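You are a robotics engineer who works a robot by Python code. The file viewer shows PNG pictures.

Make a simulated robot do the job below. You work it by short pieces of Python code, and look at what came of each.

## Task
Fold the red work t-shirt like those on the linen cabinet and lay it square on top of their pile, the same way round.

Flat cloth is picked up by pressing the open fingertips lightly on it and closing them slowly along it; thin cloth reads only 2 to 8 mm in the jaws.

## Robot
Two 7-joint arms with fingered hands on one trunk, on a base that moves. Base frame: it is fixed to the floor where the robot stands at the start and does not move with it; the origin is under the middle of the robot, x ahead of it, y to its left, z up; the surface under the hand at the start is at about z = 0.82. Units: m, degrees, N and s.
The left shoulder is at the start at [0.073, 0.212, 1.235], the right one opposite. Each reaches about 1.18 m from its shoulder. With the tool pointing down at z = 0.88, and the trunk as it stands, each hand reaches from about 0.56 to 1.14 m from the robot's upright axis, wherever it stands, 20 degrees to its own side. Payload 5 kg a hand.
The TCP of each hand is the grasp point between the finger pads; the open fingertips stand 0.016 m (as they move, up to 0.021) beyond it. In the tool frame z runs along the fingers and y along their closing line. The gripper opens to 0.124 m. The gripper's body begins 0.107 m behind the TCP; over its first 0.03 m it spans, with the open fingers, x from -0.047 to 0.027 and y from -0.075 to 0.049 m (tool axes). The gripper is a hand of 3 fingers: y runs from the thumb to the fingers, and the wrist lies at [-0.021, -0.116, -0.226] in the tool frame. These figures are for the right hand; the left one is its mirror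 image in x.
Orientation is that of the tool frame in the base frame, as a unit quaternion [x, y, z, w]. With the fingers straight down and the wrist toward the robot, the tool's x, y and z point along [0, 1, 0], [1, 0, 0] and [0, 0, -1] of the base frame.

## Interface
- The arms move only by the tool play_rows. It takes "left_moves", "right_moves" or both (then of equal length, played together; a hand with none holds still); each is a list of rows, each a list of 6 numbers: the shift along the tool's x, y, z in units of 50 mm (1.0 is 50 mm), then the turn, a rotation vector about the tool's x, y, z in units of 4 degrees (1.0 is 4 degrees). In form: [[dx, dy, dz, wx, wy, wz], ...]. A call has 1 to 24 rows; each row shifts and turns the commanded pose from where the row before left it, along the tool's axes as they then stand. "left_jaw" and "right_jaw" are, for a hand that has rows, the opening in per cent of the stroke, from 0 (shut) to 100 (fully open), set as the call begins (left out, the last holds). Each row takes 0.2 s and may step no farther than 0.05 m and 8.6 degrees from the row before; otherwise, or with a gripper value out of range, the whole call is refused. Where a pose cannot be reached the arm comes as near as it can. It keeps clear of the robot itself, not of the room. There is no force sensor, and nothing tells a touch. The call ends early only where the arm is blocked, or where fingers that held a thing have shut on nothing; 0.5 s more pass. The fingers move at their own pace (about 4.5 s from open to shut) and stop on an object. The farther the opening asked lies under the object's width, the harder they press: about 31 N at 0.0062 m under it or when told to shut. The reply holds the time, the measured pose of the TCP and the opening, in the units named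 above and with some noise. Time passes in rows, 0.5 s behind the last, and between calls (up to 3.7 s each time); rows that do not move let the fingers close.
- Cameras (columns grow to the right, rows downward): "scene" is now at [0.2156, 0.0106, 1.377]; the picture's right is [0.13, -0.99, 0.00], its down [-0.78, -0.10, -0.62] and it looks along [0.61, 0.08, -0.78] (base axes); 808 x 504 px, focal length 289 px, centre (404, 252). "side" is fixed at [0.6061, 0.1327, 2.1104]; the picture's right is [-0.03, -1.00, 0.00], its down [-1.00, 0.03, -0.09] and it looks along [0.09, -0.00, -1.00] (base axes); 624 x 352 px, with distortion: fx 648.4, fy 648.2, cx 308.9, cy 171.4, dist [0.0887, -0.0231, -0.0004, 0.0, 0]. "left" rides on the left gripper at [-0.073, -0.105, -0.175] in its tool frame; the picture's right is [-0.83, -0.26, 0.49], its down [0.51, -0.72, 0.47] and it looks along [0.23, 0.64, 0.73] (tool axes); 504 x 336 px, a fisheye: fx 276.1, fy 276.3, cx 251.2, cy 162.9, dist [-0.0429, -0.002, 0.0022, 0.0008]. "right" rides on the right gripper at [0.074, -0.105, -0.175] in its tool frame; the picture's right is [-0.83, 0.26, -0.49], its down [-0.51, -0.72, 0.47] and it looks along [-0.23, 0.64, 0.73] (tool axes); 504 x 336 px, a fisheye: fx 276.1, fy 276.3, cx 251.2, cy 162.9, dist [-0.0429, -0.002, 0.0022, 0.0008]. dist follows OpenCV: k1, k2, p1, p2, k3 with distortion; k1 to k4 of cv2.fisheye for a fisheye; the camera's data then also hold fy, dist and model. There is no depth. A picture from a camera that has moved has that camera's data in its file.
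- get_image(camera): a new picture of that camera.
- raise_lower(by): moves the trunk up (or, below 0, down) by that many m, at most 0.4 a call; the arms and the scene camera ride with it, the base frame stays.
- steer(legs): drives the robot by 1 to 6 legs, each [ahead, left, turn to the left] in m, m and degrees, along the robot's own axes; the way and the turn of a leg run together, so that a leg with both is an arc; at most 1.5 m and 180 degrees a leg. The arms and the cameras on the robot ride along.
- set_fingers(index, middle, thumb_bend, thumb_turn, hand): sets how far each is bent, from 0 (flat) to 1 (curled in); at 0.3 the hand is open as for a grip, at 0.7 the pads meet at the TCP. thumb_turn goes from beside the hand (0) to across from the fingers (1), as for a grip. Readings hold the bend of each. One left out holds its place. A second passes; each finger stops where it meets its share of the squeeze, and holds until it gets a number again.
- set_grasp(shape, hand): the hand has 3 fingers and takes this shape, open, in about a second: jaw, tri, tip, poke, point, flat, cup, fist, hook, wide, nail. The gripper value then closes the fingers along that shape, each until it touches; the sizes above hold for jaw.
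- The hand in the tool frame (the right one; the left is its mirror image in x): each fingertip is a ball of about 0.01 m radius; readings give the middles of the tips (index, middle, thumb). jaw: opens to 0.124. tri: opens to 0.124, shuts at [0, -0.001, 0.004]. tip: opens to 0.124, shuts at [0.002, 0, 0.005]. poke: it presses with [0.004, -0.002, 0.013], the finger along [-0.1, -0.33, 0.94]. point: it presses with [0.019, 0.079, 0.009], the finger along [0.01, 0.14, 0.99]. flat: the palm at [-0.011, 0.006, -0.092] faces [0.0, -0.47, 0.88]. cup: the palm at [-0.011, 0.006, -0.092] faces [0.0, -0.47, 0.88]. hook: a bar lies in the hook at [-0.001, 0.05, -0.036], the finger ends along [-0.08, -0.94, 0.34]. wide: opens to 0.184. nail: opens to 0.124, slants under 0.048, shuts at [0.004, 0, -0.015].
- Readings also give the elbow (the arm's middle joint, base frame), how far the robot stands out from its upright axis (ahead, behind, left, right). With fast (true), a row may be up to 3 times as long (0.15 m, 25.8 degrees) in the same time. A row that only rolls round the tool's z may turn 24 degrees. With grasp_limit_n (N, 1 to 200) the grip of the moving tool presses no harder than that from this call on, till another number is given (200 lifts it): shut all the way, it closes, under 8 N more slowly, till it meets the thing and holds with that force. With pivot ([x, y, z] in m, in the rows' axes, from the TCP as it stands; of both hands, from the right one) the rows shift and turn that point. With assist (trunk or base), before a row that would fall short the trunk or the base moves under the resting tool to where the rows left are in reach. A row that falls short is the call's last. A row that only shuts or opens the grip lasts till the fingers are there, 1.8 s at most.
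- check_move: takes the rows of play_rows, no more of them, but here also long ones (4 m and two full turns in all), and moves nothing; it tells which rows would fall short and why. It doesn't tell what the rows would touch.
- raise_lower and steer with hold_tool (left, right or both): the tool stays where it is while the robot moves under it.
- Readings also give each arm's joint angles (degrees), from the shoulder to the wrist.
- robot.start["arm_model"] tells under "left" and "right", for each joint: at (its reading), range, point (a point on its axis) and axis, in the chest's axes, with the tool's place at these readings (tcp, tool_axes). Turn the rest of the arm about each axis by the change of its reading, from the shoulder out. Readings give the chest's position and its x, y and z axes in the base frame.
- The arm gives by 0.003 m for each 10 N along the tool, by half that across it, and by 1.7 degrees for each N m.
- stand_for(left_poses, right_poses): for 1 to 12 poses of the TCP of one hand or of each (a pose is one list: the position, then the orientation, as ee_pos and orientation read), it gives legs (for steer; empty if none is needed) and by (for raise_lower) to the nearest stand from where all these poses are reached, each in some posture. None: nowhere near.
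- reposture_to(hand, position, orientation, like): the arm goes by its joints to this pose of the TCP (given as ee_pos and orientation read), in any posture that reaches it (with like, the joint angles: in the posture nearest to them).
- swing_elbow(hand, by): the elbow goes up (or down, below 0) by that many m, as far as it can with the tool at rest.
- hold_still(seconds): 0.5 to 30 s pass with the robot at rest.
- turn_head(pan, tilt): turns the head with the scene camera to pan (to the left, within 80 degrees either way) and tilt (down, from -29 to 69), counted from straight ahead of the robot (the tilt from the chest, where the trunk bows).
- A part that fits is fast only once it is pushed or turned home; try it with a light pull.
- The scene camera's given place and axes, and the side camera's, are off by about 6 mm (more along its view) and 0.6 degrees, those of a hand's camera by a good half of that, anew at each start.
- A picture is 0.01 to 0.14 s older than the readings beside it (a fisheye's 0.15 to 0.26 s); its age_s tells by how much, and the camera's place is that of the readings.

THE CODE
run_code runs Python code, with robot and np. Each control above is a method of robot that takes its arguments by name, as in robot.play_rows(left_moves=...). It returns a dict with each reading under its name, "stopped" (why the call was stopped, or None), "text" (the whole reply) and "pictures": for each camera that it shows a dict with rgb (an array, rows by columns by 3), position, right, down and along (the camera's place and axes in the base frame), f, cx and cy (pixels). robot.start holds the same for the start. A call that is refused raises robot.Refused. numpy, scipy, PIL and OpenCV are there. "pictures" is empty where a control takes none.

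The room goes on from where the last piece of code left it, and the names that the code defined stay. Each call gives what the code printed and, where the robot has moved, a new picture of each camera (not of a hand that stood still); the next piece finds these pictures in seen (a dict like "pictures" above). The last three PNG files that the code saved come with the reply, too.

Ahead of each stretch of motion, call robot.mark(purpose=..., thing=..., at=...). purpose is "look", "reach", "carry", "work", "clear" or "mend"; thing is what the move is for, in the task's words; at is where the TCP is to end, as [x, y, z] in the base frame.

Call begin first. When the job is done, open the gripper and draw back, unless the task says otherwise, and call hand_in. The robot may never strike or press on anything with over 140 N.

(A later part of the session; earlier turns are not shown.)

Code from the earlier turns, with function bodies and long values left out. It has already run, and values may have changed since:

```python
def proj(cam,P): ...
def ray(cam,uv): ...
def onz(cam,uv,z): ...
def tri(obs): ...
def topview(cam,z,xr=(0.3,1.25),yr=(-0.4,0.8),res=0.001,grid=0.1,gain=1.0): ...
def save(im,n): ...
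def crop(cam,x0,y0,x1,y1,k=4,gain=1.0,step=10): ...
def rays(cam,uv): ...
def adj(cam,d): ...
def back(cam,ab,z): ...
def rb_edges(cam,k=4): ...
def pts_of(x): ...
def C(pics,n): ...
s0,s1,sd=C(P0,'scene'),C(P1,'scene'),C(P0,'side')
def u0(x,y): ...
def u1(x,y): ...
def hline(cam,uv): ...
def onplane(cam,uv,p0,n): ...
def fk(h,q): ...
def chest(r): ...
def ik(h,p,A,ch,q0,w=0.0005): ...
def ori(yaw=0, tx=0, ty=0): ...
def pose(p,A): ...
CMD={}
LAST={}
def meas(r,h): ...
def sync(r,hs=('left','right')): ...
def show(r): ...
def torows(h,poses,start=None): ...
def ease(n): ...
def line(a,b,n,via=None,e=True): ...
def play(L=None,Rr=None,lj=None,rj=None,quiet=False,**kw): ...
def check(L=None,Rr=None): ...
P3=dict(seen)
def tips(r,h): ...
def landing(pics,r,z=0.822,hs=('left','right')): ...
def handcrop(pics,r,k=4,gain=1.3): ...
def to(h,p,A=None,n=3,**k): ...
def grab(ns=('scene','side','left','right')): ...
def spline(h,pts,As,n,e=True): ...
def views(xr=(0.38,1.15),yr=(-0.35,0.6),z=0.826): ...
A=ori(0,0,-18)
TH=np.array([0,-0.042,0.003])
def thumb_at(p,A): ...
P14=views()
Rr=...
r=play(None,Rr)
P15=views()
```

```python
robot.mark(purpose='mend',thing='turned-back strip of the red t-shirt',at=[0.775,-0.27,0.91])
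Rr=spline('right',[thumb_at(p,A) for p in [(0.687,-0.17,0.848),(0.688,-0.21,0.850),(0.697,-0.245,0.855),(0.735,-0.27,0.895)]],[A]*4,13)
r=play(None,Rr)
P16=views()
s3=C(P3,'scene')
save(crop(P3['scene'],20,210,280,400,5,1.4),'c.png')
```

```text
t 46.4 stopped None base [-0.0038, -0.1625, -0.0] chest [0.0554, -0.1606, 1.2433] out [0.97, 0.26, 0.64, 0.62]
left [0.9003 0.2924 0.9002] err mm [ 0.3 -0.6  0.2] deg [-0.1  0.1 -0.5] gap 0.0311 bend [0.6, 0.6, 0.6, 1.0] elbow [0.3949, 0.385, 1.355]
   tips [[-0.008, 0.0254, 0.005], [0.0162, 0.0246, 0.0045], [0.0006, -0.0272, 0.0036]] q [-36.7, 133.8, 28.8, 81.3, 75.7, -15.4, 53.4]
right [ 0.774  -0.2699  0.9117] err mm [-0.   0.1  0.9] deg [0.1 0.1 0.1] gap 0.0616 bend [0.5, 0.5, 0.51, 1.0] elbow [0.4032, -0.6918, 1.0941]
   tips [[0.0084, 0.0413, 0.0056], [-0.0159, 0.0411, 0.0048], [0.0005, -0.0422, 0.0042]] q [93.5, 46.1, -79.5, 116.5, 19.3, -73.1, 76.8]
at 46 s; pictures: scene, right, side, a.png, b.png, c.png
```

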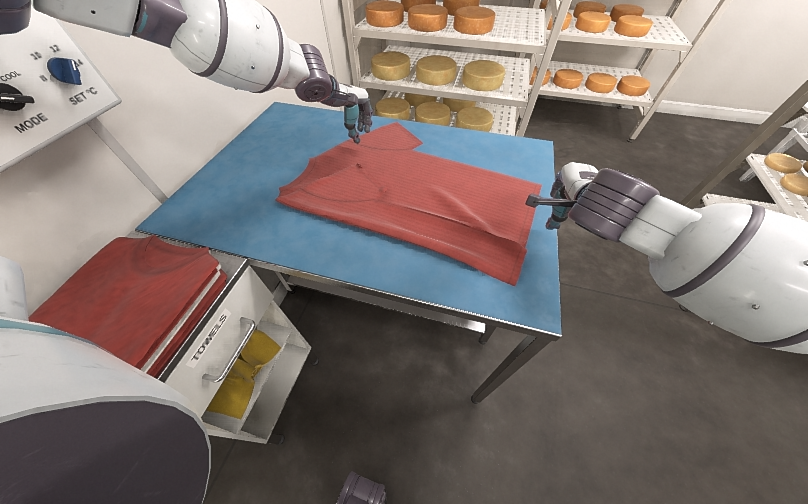

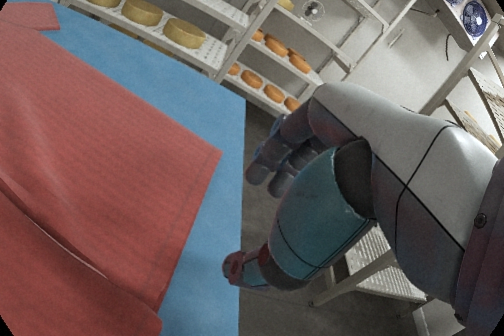

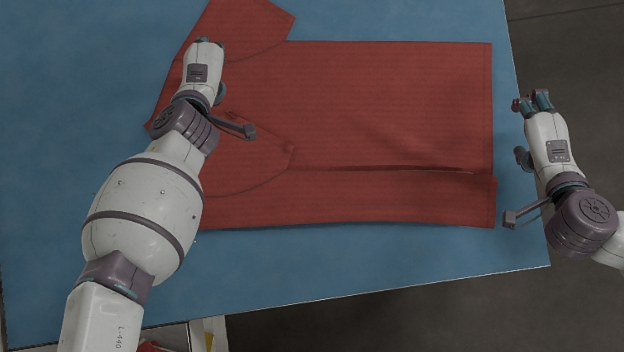

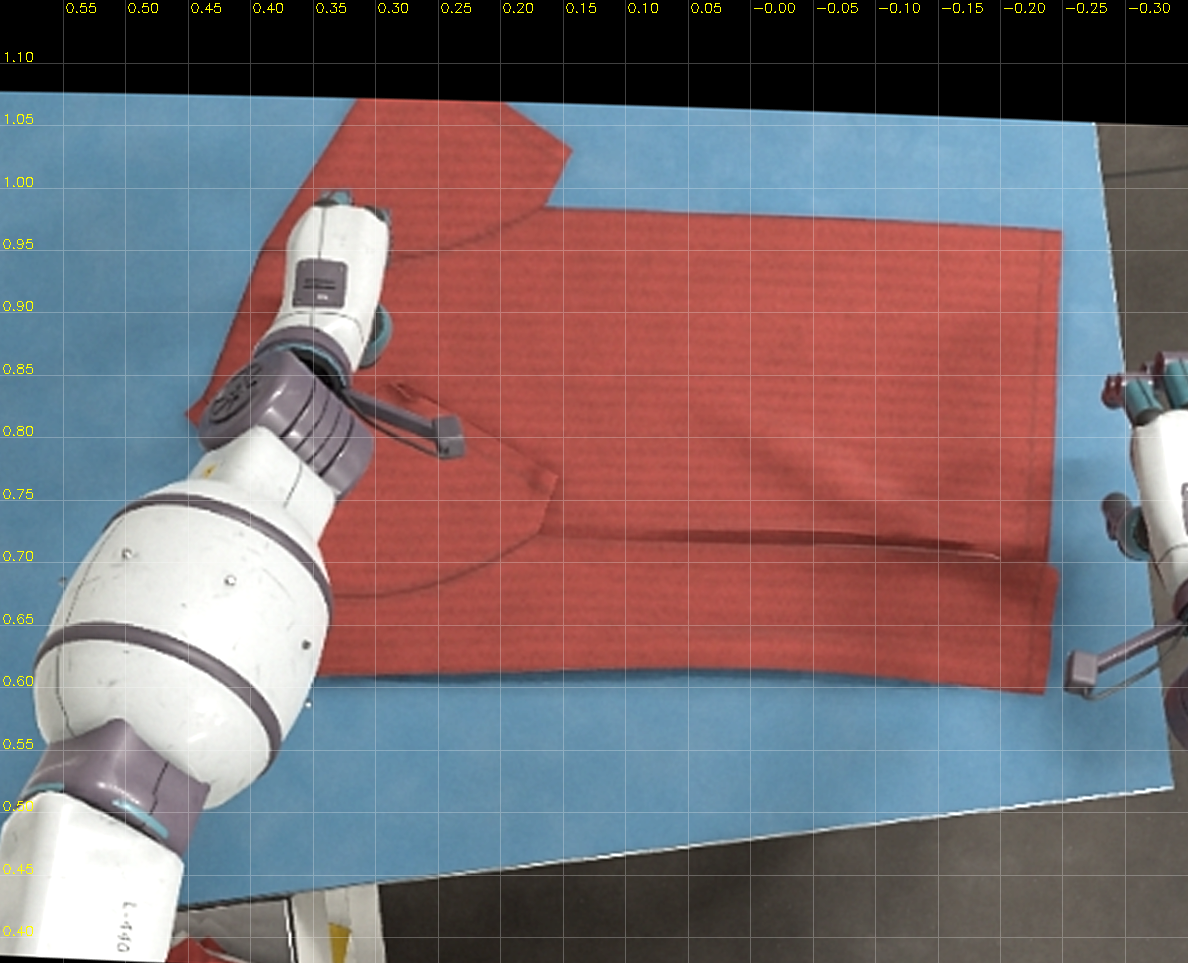

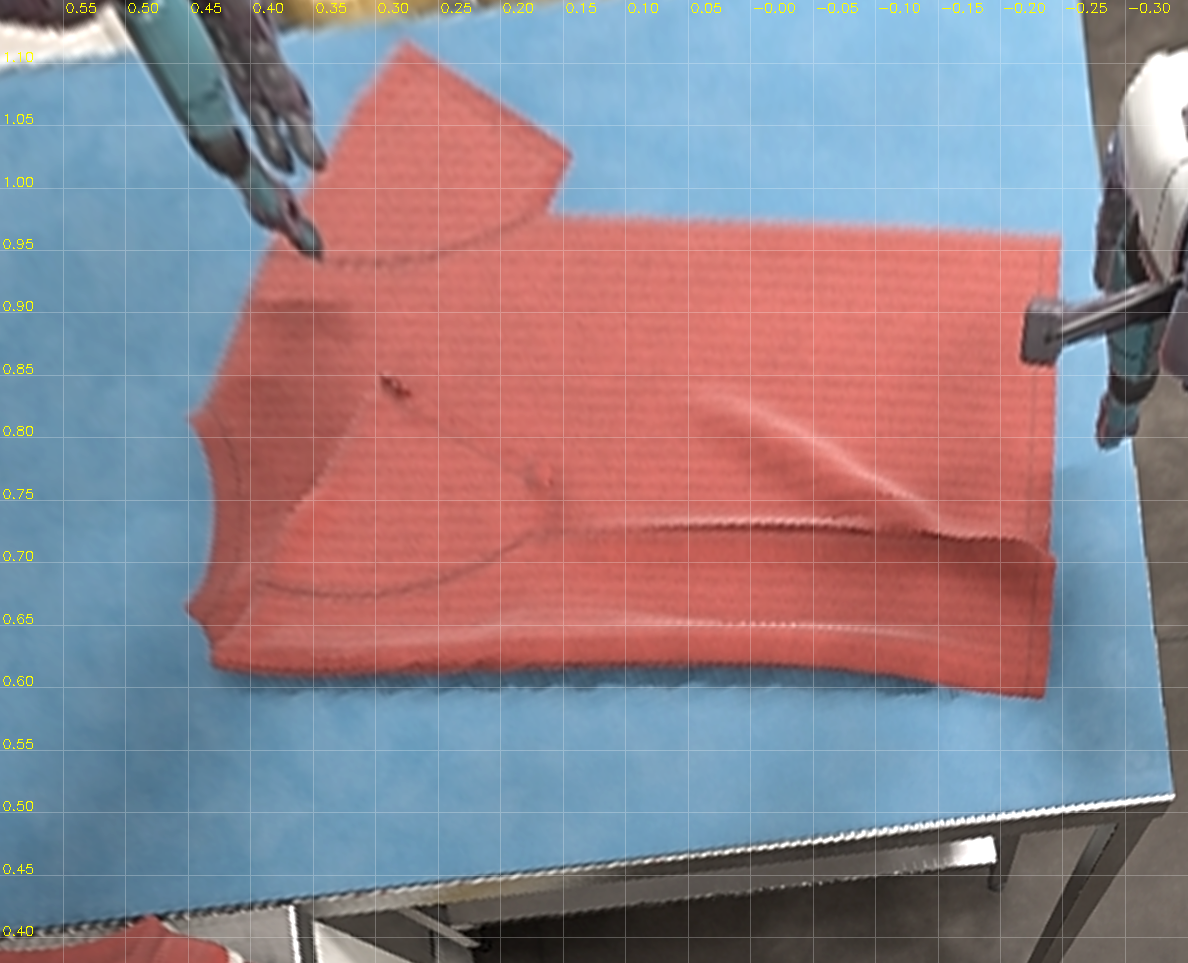

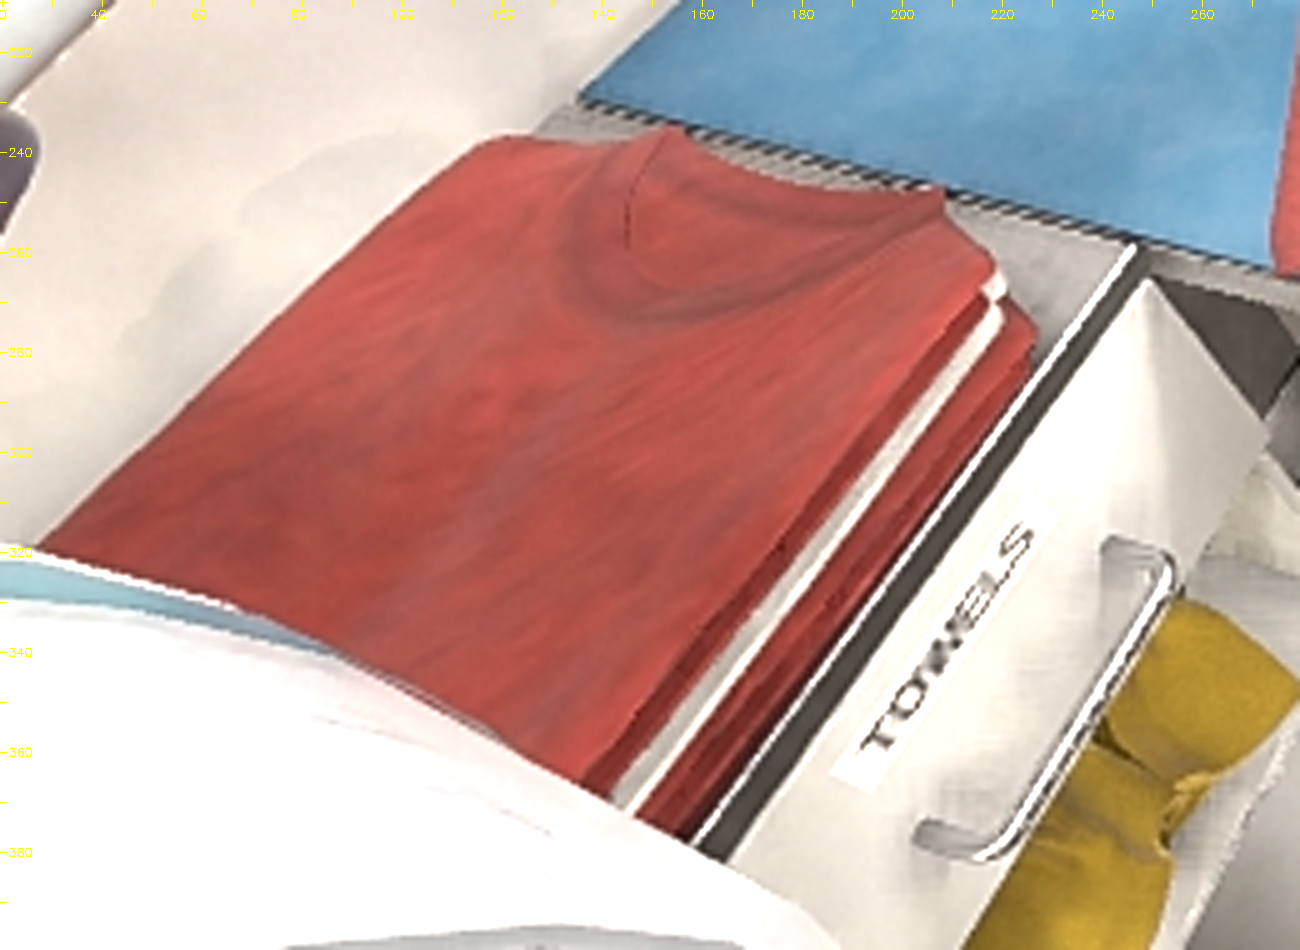

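```python
def u3(x,y): return (20+x/5-0.5,210+y/5-0.5)
for n,a,b,c in [('tipR',(818,121),(521,346),(944,186)),('tipL',(522,121),(381,204),(676,125)),('shR',(900,184),(531,427),(996,266)),('shL',(328,178),(288,157),(490,138)),('cabcorner',(1004,132),(603,449),(1134,243)),('tablecorner',(386,117),(327,143),(577,96))]:
    p,e=tri([(s0,u0(*a)),(s1,u1(*b)),(s3,u3(*c))]);print(n,p.round(4),np.round(e,1))
print('slvtip far',onz(C(P16,'scene'),(398,124),0.822))
save(topview(C(P16,'scene'),0.822,xr=(0.9,1.2),yr=(0.05,0.45),res=0.0005,grid=0.05),'a.png')
save(topview(C(P16,'left'),0.822,xr=(0.9,1.2),yr=(0.05,0.45),res=0.0005,grid=0.05,gain=1.3),'b.png')
r=LAST['r'];ch=chest(r)
for bx,by in [(0.12,0.0),(0.16,0.0),(0.16,0.06),(0.2,0.0)]:
    c2=(ch[0]+[bx,by,0],ch[1]);print(bx,by)
    for h,p,A_ in [('left',(1.095,0.28,0.835),ori(8)),('left',(0.89,0.28,1.0),ori(0)),('left',(0.68,0.28,0.85),ori(0,0,-20)),('right',(0.94,-0.225,0.835),ori(0)),('right',(0.80,-0.225,0.85),ori(0,0,-20))]:
        q,e,pts=ik(h,p,A_,c2,r[h+'_joint angles']);print('  ',h,p,q.round(0),round(e,4),pts[3].round(2))
```

```text
tipR [0.4015 0.4285 0.8729] [0.7 0.4 0.2]
tipL [0.3837 0.5796 0.8668] [0.4 0.2 0.1]
shR [0.3772 0.3746 0.8724] [0.4 0.2 0.4]
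shL [0.3418 0.6345 0.8803] [0.2 0.3 0.4]
cabcorner [0.4274 0.3701 0.8238] [0.5 0.4 0.3]
tablecorner [0.3884 0.6867 0.8352] [0.6 0.1 0.4]
slvtip far [1.1101081  0.26734597 0.822     ]
0.12 0.0
   left (1.095, 0.28, 0.835) [-52. 144.  38.  59. 101. -24.  36.] 0.0001 [0.59 0.31 1.28]
   left (0.89, 0.28, 1.0) [-14. 124.  22. 102.  82. -31.  47.] 0.0001 [0.4  0.44 1.42]
   left (0.68, 0.28, 0.85) [-36.  80.  34. 131.   7. -36.  76.] 0.0002 [0.14 0.53 1.18]
   right (0.94, -0.225, 0.835) [ 96.  35. -81.  97.  38. -72.  67.] 0.0 [ 0.58 -0.61  1.08]
   right (0.8, -0.225, 0.85) [ 86.  44. -84. 125.   5. -82.  85.] 0.0001 [ 0.51 -0.68  1.04]
0.16 0.0
   left (1.095, 0.28, 0.835) [-47. 142.  32.  69.  90. -21.  49.] 0.0002 [0.61 0.33 1.31]
   left (0.89, 0.28, 1.0) [ -9. 119.  19. 109.  77. -34.  50.] 0.0001 [0.41 0.46 1.41]
   left (0.68, 0.28, 0.85) [-35.  71.  34. 135.  10. -36.  66.] 0.0001 [0.12 0.51 1.14]
   right (0.94, -0.225, 0.835) [ 94.  37. -81. 103.  36. -74.  70.] 0.0002 [ 0.61 -0.63  1.08]
   right (0.8, -0.225, 0.85) [ 85.  45. -86. 130.   3. -86.  87.] 0.0 [ 0.54 -0.68  1.04]
0.16 0.06
   left (1.095, 0.28, 0.835) [-46. 145.  33.  73.  81. -24.  62.] 0.0002 [0.63 0.37 1.32]
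   left (0.89, 0.28, 1.0) [-12. 123.  23. 112.  71. -36.  60.] 0.0 [0.43 0.5  1.42]
   left (0.68, 0.28, 0.85) [-40.  82.  32. 140.  -3. -45.  85.] 0.0001 [0.2  0.59 1.19]
   right (0.94, -0.225, 0.835) [ 94.  43. -81. 105.  38. -71.  67.] 0.0 [ 0.58 -0.61  1.09]
   right (0.8, -0.225, 0.85) [ 84.  53. -85. 132.   3. -79.  86.] 0.0 [ 0.5  -0.67  1.06]
0.2 0.0
   left (1.095, 0.28, 0.835) [-43. 138.  30.  78.  78. -21.  61.] 0.0001 [0.63 0.36 1.33]
   left (0.89, 0.28, 1.0) [ -3. 114.  16. 114.  73. -38.  51.] 0.0 [0.41 0.48 1.39]
   left (0.68, 0.28, 0.85) [-37.  63.  36. 138.  13. -35.  57.] 0.0001 [0.1  0.49 1.12]
   right (0.94, -0.225, 0.835) [ 93.  39. -81. 109.  35. -77.  73.] 0.0001 [ 0.63 -0.65  1.07]
   right (0.8, -0.225, 0.85) [ 83.  45. -87. 135.   1. -90.  88.] 0.0 [ 0.57 -0.69  1.03]
at 46 s; pictures: a.png, b.png
```

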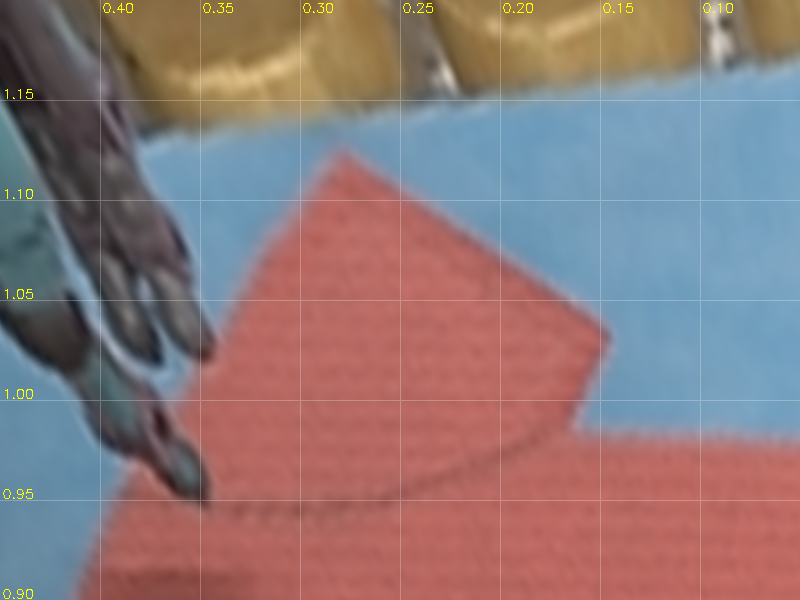

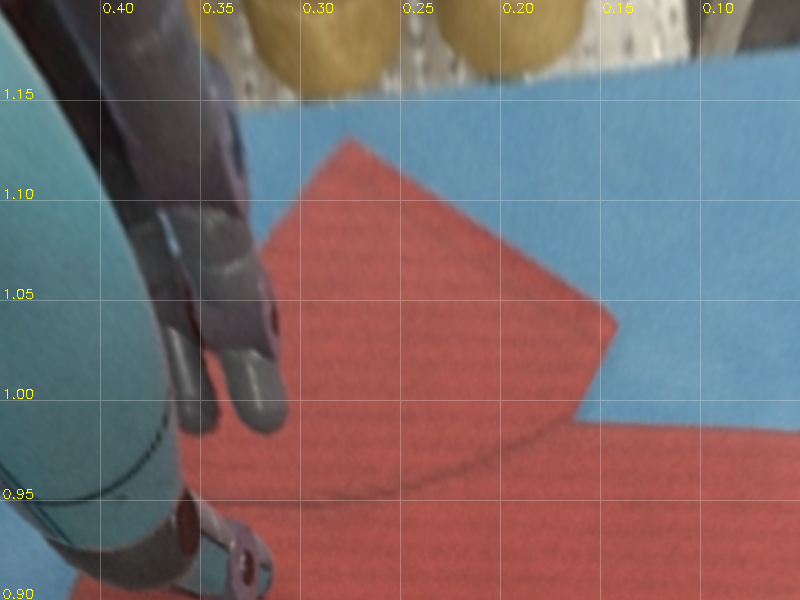

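```python
GL=np.array([1.086,0.277]);GR=np.array([0.935,-0.222])
robot.mark(purpose='reach',thing='far sleeve and hem corner of the red t-shirt',at=[1.086,0.277,0.85])
r=robot.steer(legs=[[0.135,-0.035,0]]);sync(r);show(r)
L=line(CMD['left'],((*GL,0.852),ori(6,0,-1)),7,via=(*GL,0.90));Rr=line(CMD['right'],((*GR,0.857),ori(-3,0,-0.7)),7,via=(*GR,0.91))
check(L,Rr)
```

```text
t 48.3 stopped None base [0.1365, -0.1949, 0.3] chest [0.1908, -0.1958, 1.2434] out [0.97, 0.26, 0.64, 0.62]
left [1.0357 0.2573 0.9007] err mm [0. 0. 0.] deg [0. 0. 0.] gap 0.0311 bend [0.6, 0.6, 0.6, 1.0] elbow [0.5309, 0.3501, 1.355]
   tips [[-0.008, 0.0254, 0.005], [0.0162, 0.0246, 0.0045], [0.0006, -0.0272, 0.0036]] q [-36.7, 133.8, 28.8, 81.3, 75.8, -15.4, 53.4]
right [ 0.9092 -0.3049  0.9112] err mm [0. 0. 0.] deg [0. 0. 0.] gap 0.0616 bend [0.5, 0.5, 0.51, 1.0] elbow [0.5379, -0.727, 1.094]
   tips [[0.0084, 0.0413, 0.0056], [-0.0159, 0.0411, 0.0048], [0.0005, -0.0422, 0.0042]] q [93.5, 46.0, -79.5, 116.5, 19.2, -73.2, 76.8]
every row is in reach
left fingertips at the last pose, as now bent (base frame): [[1.112, 0.272, 0.847], [1.109, 0.295, 0.847], [1.059, 0.274, 0.847]]
right fingertips at the last pose, as now bent (base frame): [[0.977, -0.215, 0.852], [0.975, -0.24, 0.852], [0.893, -0.22, 0.852]]
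at 48 s; pictures: scene, right, left, side
```

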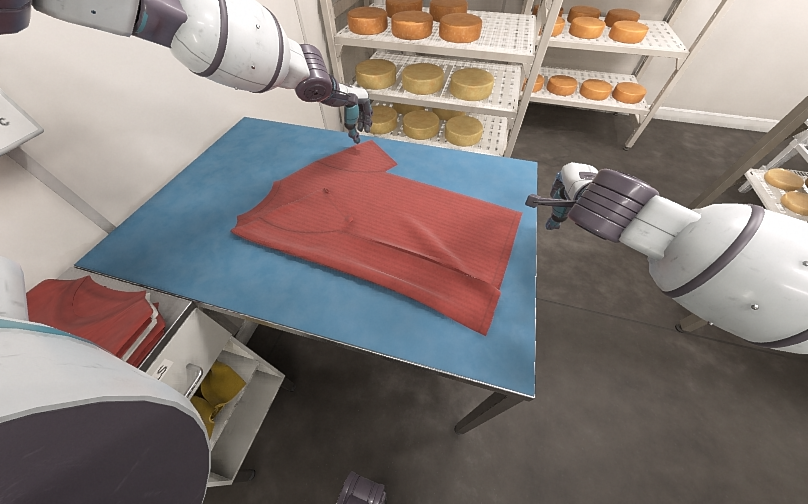

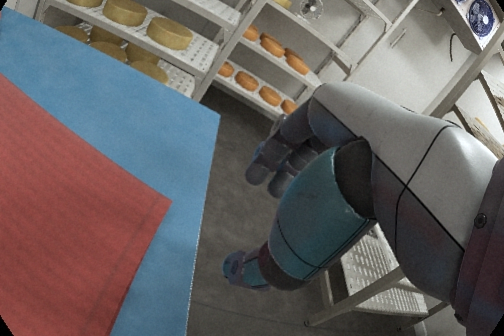

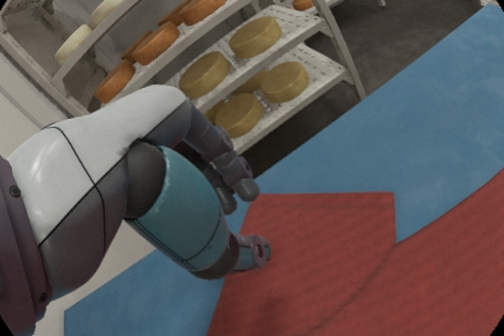

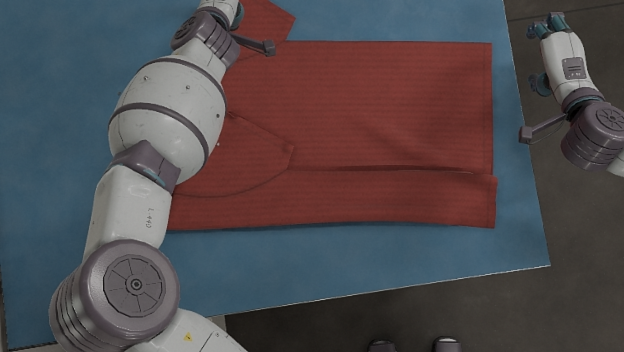

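```python
GL=np.array([1.086,0.269]);GR=np.array([0.935,-0.224])
L=line(CMD['left'],((*GL,0.848),ori(8,0,-1)),7,via=(*GL,0.895));Rr=line(CMD['right'],((*GR,0.853),ori(-3,0,-0.7)),7,via=(*GR,0.91))
r=play(L,Rr,28,28)
P17=grab()
a=landing(P17,r,0.820,('left',));b=landing(P17,r,0.8245,('right',))
save(np.hstack([a,b]),'a.png');save(handcrop(P17,r),'c.png')
```

```text
t 50.1 stopped None base [0.1366, -0.195, 0.3] chest [0.1913, -0.1958, 1.2428] out [1.02, 0.26, 0.6, 0.52]
left [1.0863 0.2689 0.8474] err mm [ 0.3 -0.1 -0.6] deg [0.1 0.2 0. ] gap 0.0339 bend [0.59, 0.59, 0.59, 1.0] elbow [0.5851, 0.307, 1.296]
   tips [[-0.007, 0.0276, 0.0054], [0.0156, 0.0271, 0.0056], [-0.0005, -0.0276, 0.0043]] q [-48.6, 140.2, 36.5, 64.7, 95.2, -22.8, 40.3]
right [ 0.9355 -0.2244  0.8529] err mm [ 0.5 -0.4 -0.1] deg [ 0.3 -0.1  0. ] gap 0.0336 bend [0.59, 0.59, 0.6, 1.0] elbow [0.603, -0.6291, 1.0741]
   tips [[0.0092, 0.0265, 0.0048], [-0.0151, 0.0265, 0.0052], [-0.0006, -0.0278, 0.0041]] q [94.7, 31.8, -78.9, 99.8, 35.1, -78.5, 72.0]
at 50 s; pictures: scene, right, left, side, a.png, c.png
```

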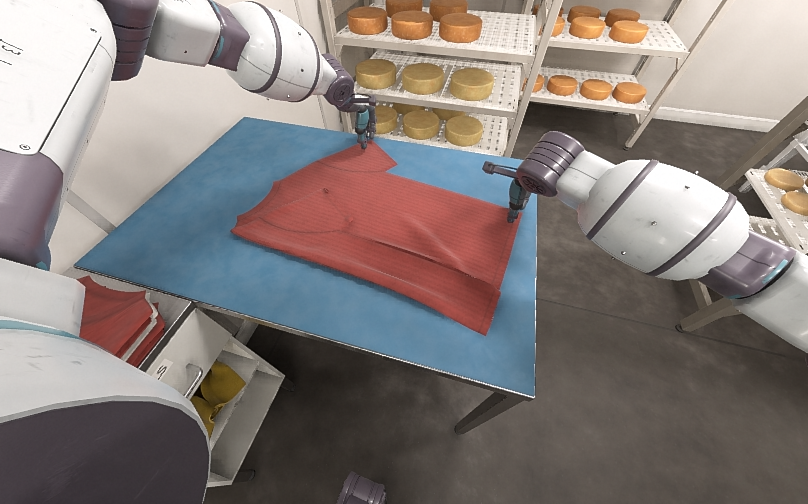

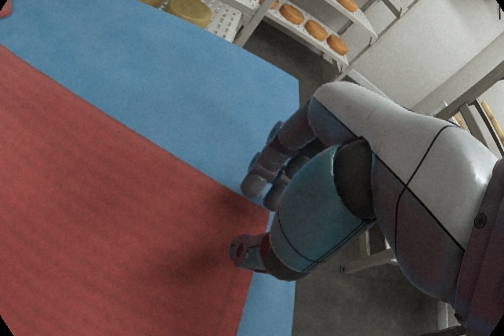

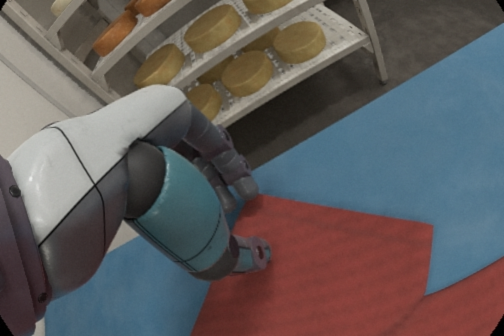

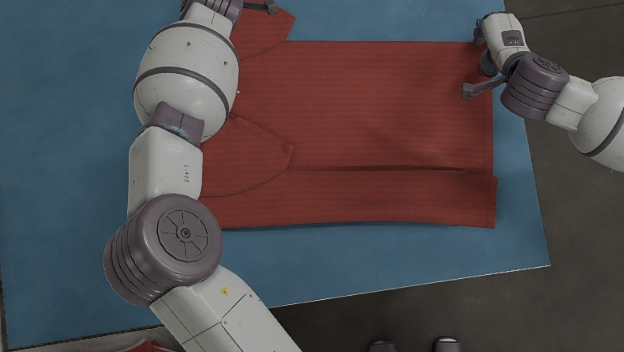

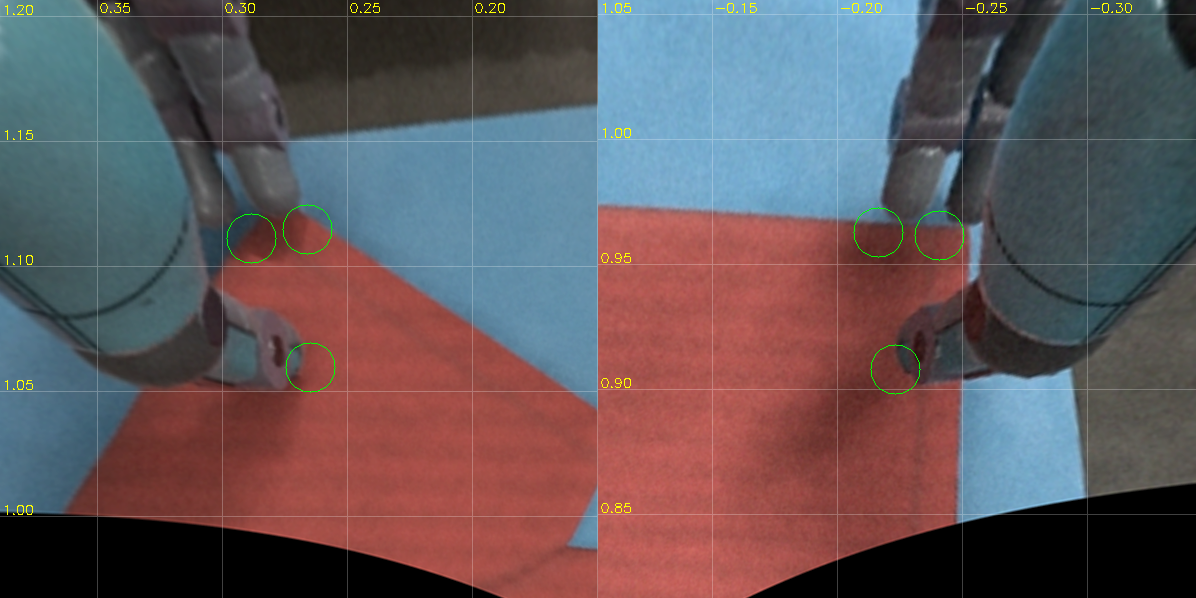

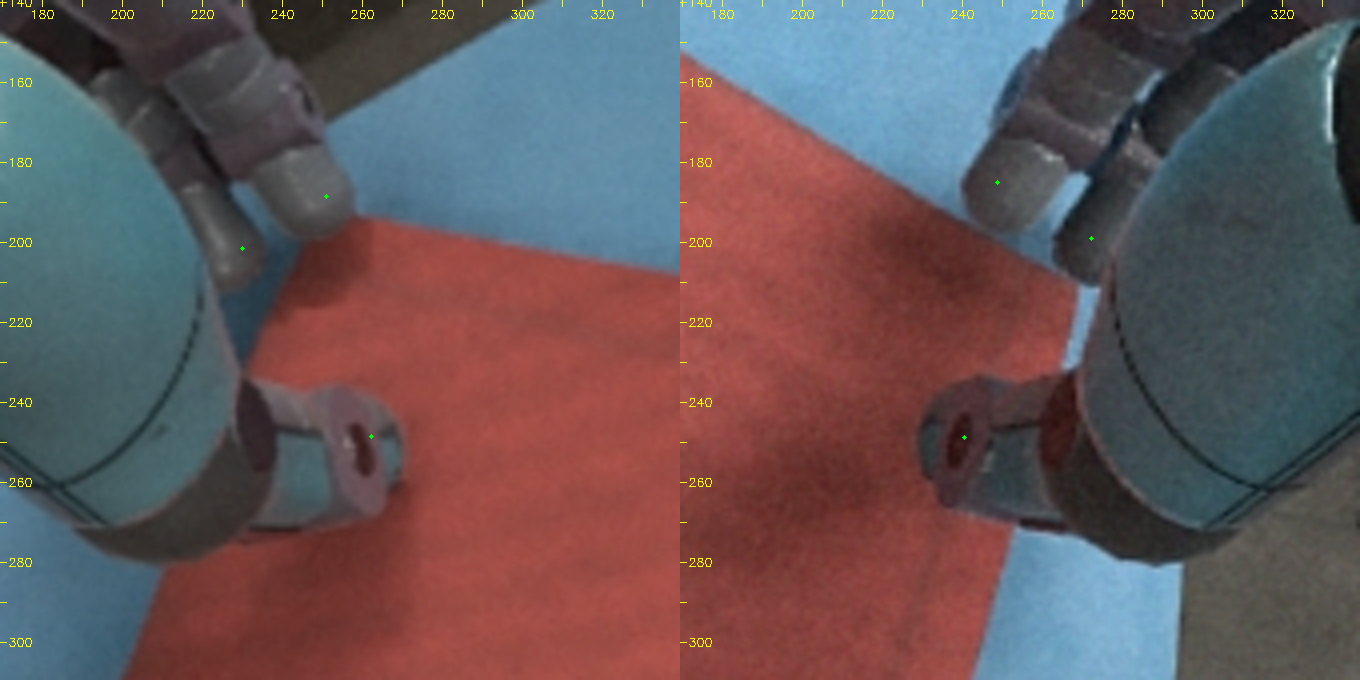

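```python
GL=np.array([1.083,0.263]);GR=np.array([0.9345,-0.223])
r=play(to('left',(*GL,0.8325),n=4),to('right',(*GR,0.8375),n=4))
```

```text
t 51.3 stopped None base [0.1366, -0.1949, 0.3] chest [0.1896, -0.1961, 1.2432] out [1.02, 0.26, 0.6, 0.52]
left [1.0837 0.2634 0.8365] err mm [0.7 0.4 4. ] deg [ 0.1  0.  -0.1] gap 0.0343 bend [0.58, 0.59, 0.59, 1.0] elbow [0.589, 0.303, 1.293]
   tips [[-0.007, 0.0276, 0.0054], [0.0156, 0.0271, 0.0056], [0.0007, -0.0276, 0.0018]] q [-49.2, 140.8, 35.6, 64.9, 93.5, -21.6, 42.7]
right [ 0.9343 -0.2229  0.8402] err mm [-0.2  0.1  2.7] deg [ 0.3 -0.1  0. ] gap 0.0353 bend [0.59, 0.59, 0.58, 1.0] elbow [0.6021, -0.627, 1.0669]
   tips [[0.0092, 0.0265, 0.0048], [-0.0151, 0.0265, 0.0052], [-0.0009, -0.0273, 0.0027]] q [93.6, 31.5, -79.1, 99.1, 34.1, -77.7, 72.1]
at 51 s; pictures: scene, right, left, side
```

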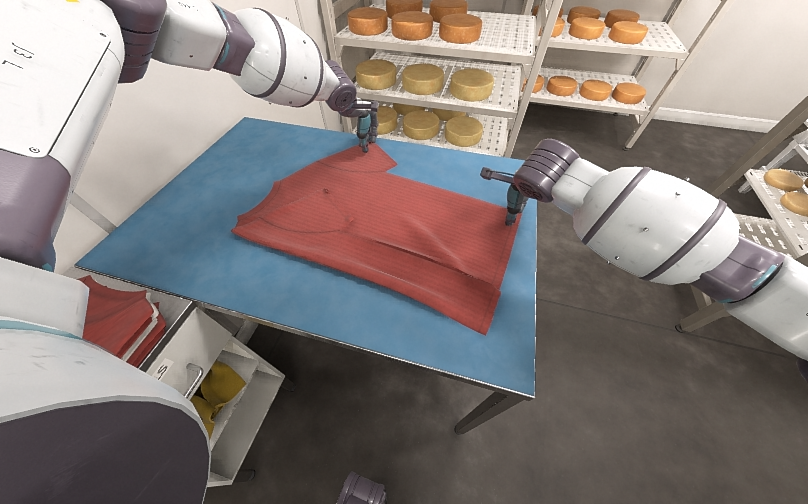

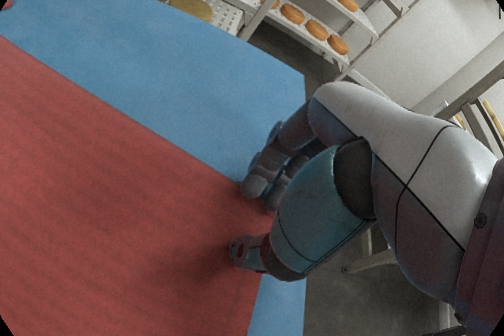

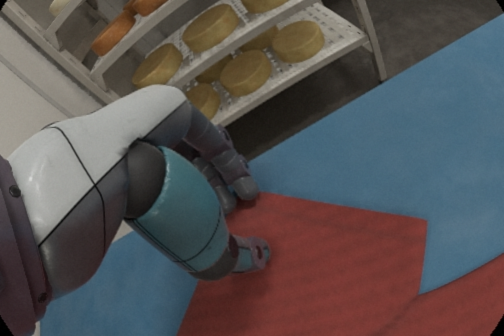

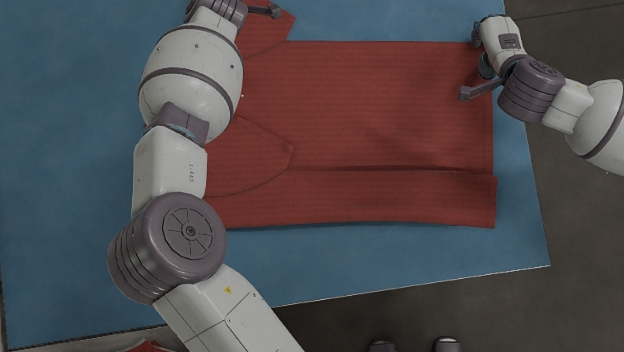

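```python
L=to('left',(*GL,0.8335),n=1);Rr=to('right',(*GR,0.837),n=1)
r=play(L*9,Rr*9,0,0)
P18=grab();save(handcrop(P18,r),'c.png')
if min(r['left_finger_gap'],r['right_finger_gap'])>0.0015:
    robot.mark(purpose='work',thing='red t-shirt: fold the far side over',at=[1.07,0.266,0.905])
    L=line(CMD['left'],((1.072,0.266,0.905),ori(5,0,0)),7,via=(1.085,0.263,0.87))
    Rr=line(CMD['right'],((0.945,-0.222,0.878),ori(-1,0,0)),7,via=(0.945,-0.223,0.855))
    r=play(L,Rr)
    P19=views()
```

```text
t 53.6 stopped None base [0.1365, -0.1949, 0.3] chest [0.1894, -0.1961, 1.2438] out [1.0, 0.26, 0.6, 0.52]
left [1.0822 0.2619 0.8363] err mm [-0.8 -1.1  2.8] deg [-0.   0.1 -0.1] gap 0.0 bend [0.71, 0.72, 0.69, 1.0] elbow [0.5879, 0.3031, 1.2941]
   tips [[-0.0069, 0.0051, 0.005], [0.0147, 0.0024, 0.0032], [0.0005, -0.0132, 0.0035]] q [-49.3, 140.8, 35.5, 65.2, 93.4, -21.6, 42.9]
right [ 0.9339 -0.223   0.8395] err mm [-0.6  0.   2.5] deg [ 0.3 -0.1  0. ] gap 0.0 bend [0.71, 0.72, 0.65, 1.0] elbow [0.6019, -0.627, 1.071]
   tips [[0.0093, 0.0015, 0.0052], [-0.0137, 0.0006, 0.004], [-0.0015, -0.0167, 0.0025]] q [94.1, 31.6, -79.9, 99.1, 34.3, -77.4, 72.7]
at 54 s; pictures: scene, right, left, side, c.png
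```

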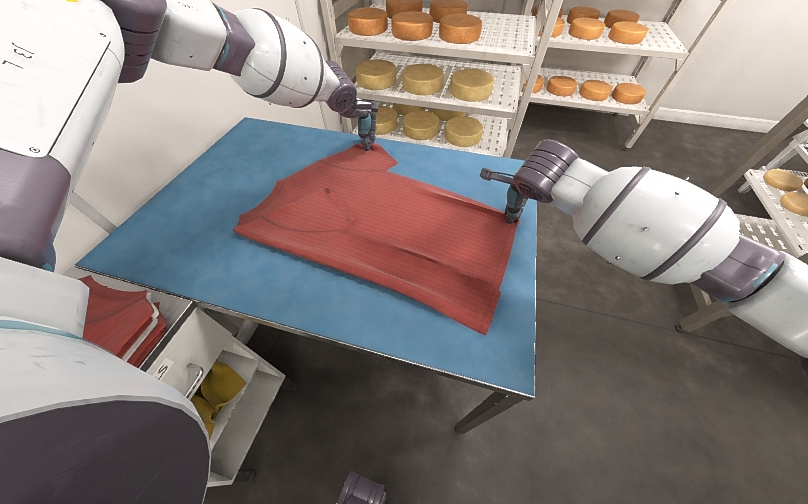

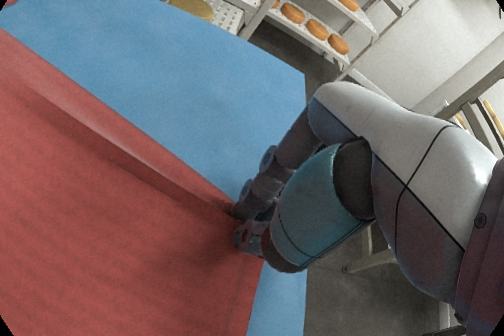

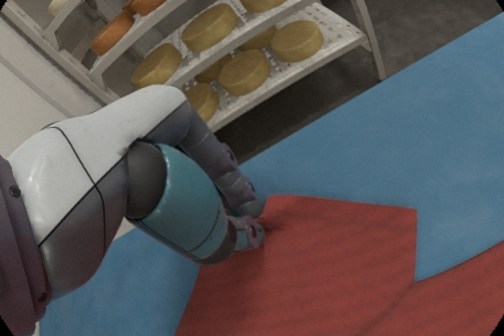

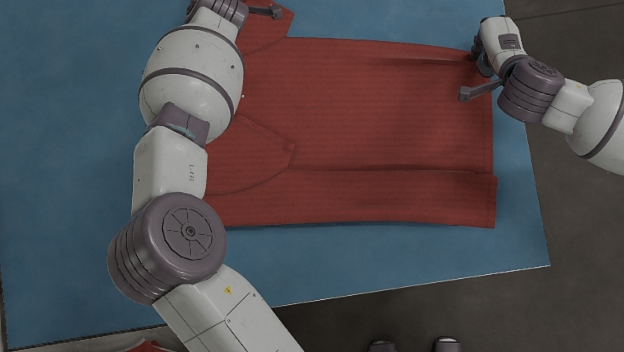

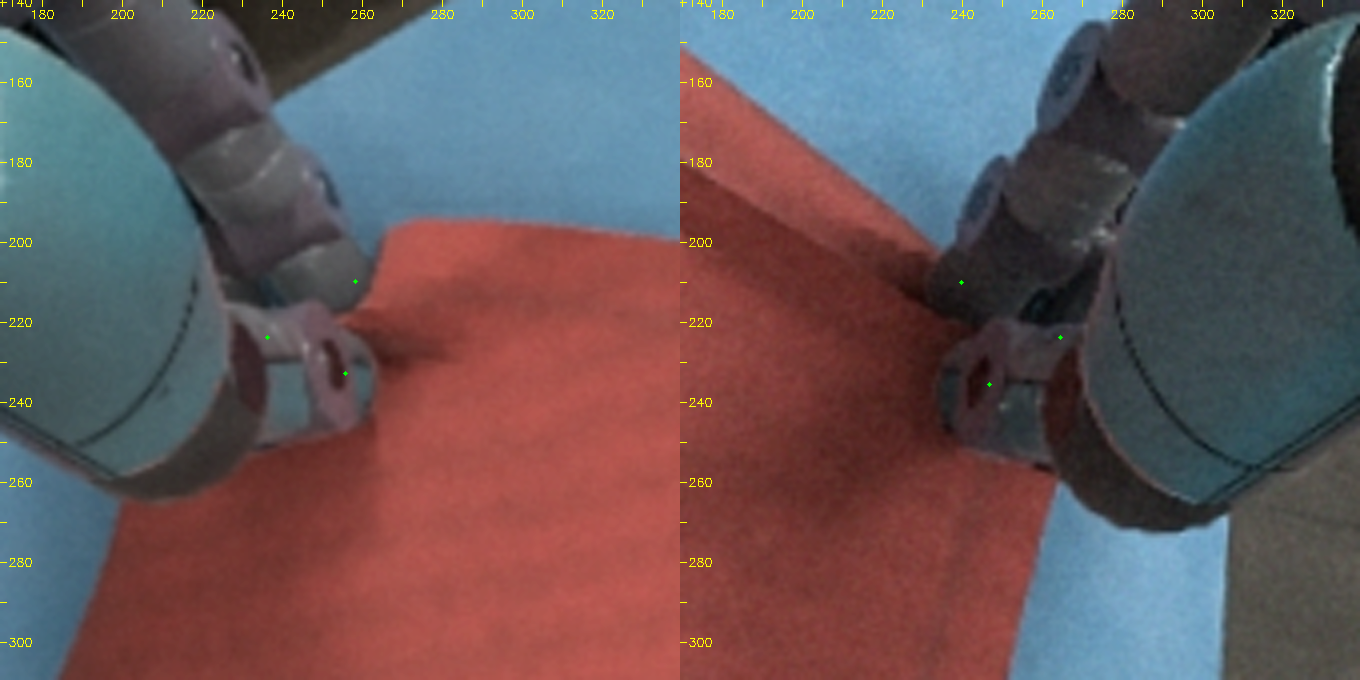

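```python
robot.mark(purpose='work',thing='red t-shirt: fold the far side over',at=[1.07,0.266,0.905])
L=line(CMD['left'],((1.072,0.266,0.905),ori(5,0,0)),7,via=(1.085,0.263,0.87))
Rr=line(CMD['right'],((0.942,-0.222,0.875),ori(-1,0,0)),7,via=(0.942,-0.223,0.855))
r=play(L,Rr)
P19=views();save(handcrop(P19,r),'c.png')
```

```text
t 55.5 stopped None base [0.1365, -0.1949, 0.3] chest [0.1907, -0.1955, 1.2438] out [0.99, 0.26, 0.62, 0.52]
left [1.072  0.2659 0.9046] err mm [ 0.  -0.1 -0.4] deg [-0.1 -0.2 -0.1] gap 0.0 bend [0.7, 0.72, 0.7, 1.0] elbow [0.561, 0.328, 1.3271]
   tips [[-0.0099, 0.0048, 0.0051], [0.0133, 0.0009, 0.004], [0.0, -0.0119, 0.0031]] q [-43.3, 136.8, 38.1, 69.4, 97.3, -27.0, 34.0]
right [ 0.9429 -0.2219  0.875 ] err mm [0.9 0.1 0. ] deg [-0.1  0.1 -0.1] gap 0.0 bend [0.7, 0.72, 0.66, 1.0] elbow [0.609, -0.6259, 1.0871]
   tips [[0.0093, 0.0015, 0.0052], [-0.017, -0.0007, 0.0032], [0.0006, -0.016, 0.0031]] q [96.3, 31.4, -78.0, 98.8, 38.1, -78.7, 68.7]
at 56 s; pictures: scene, right, left, side, a.png, b.png, c.png
```

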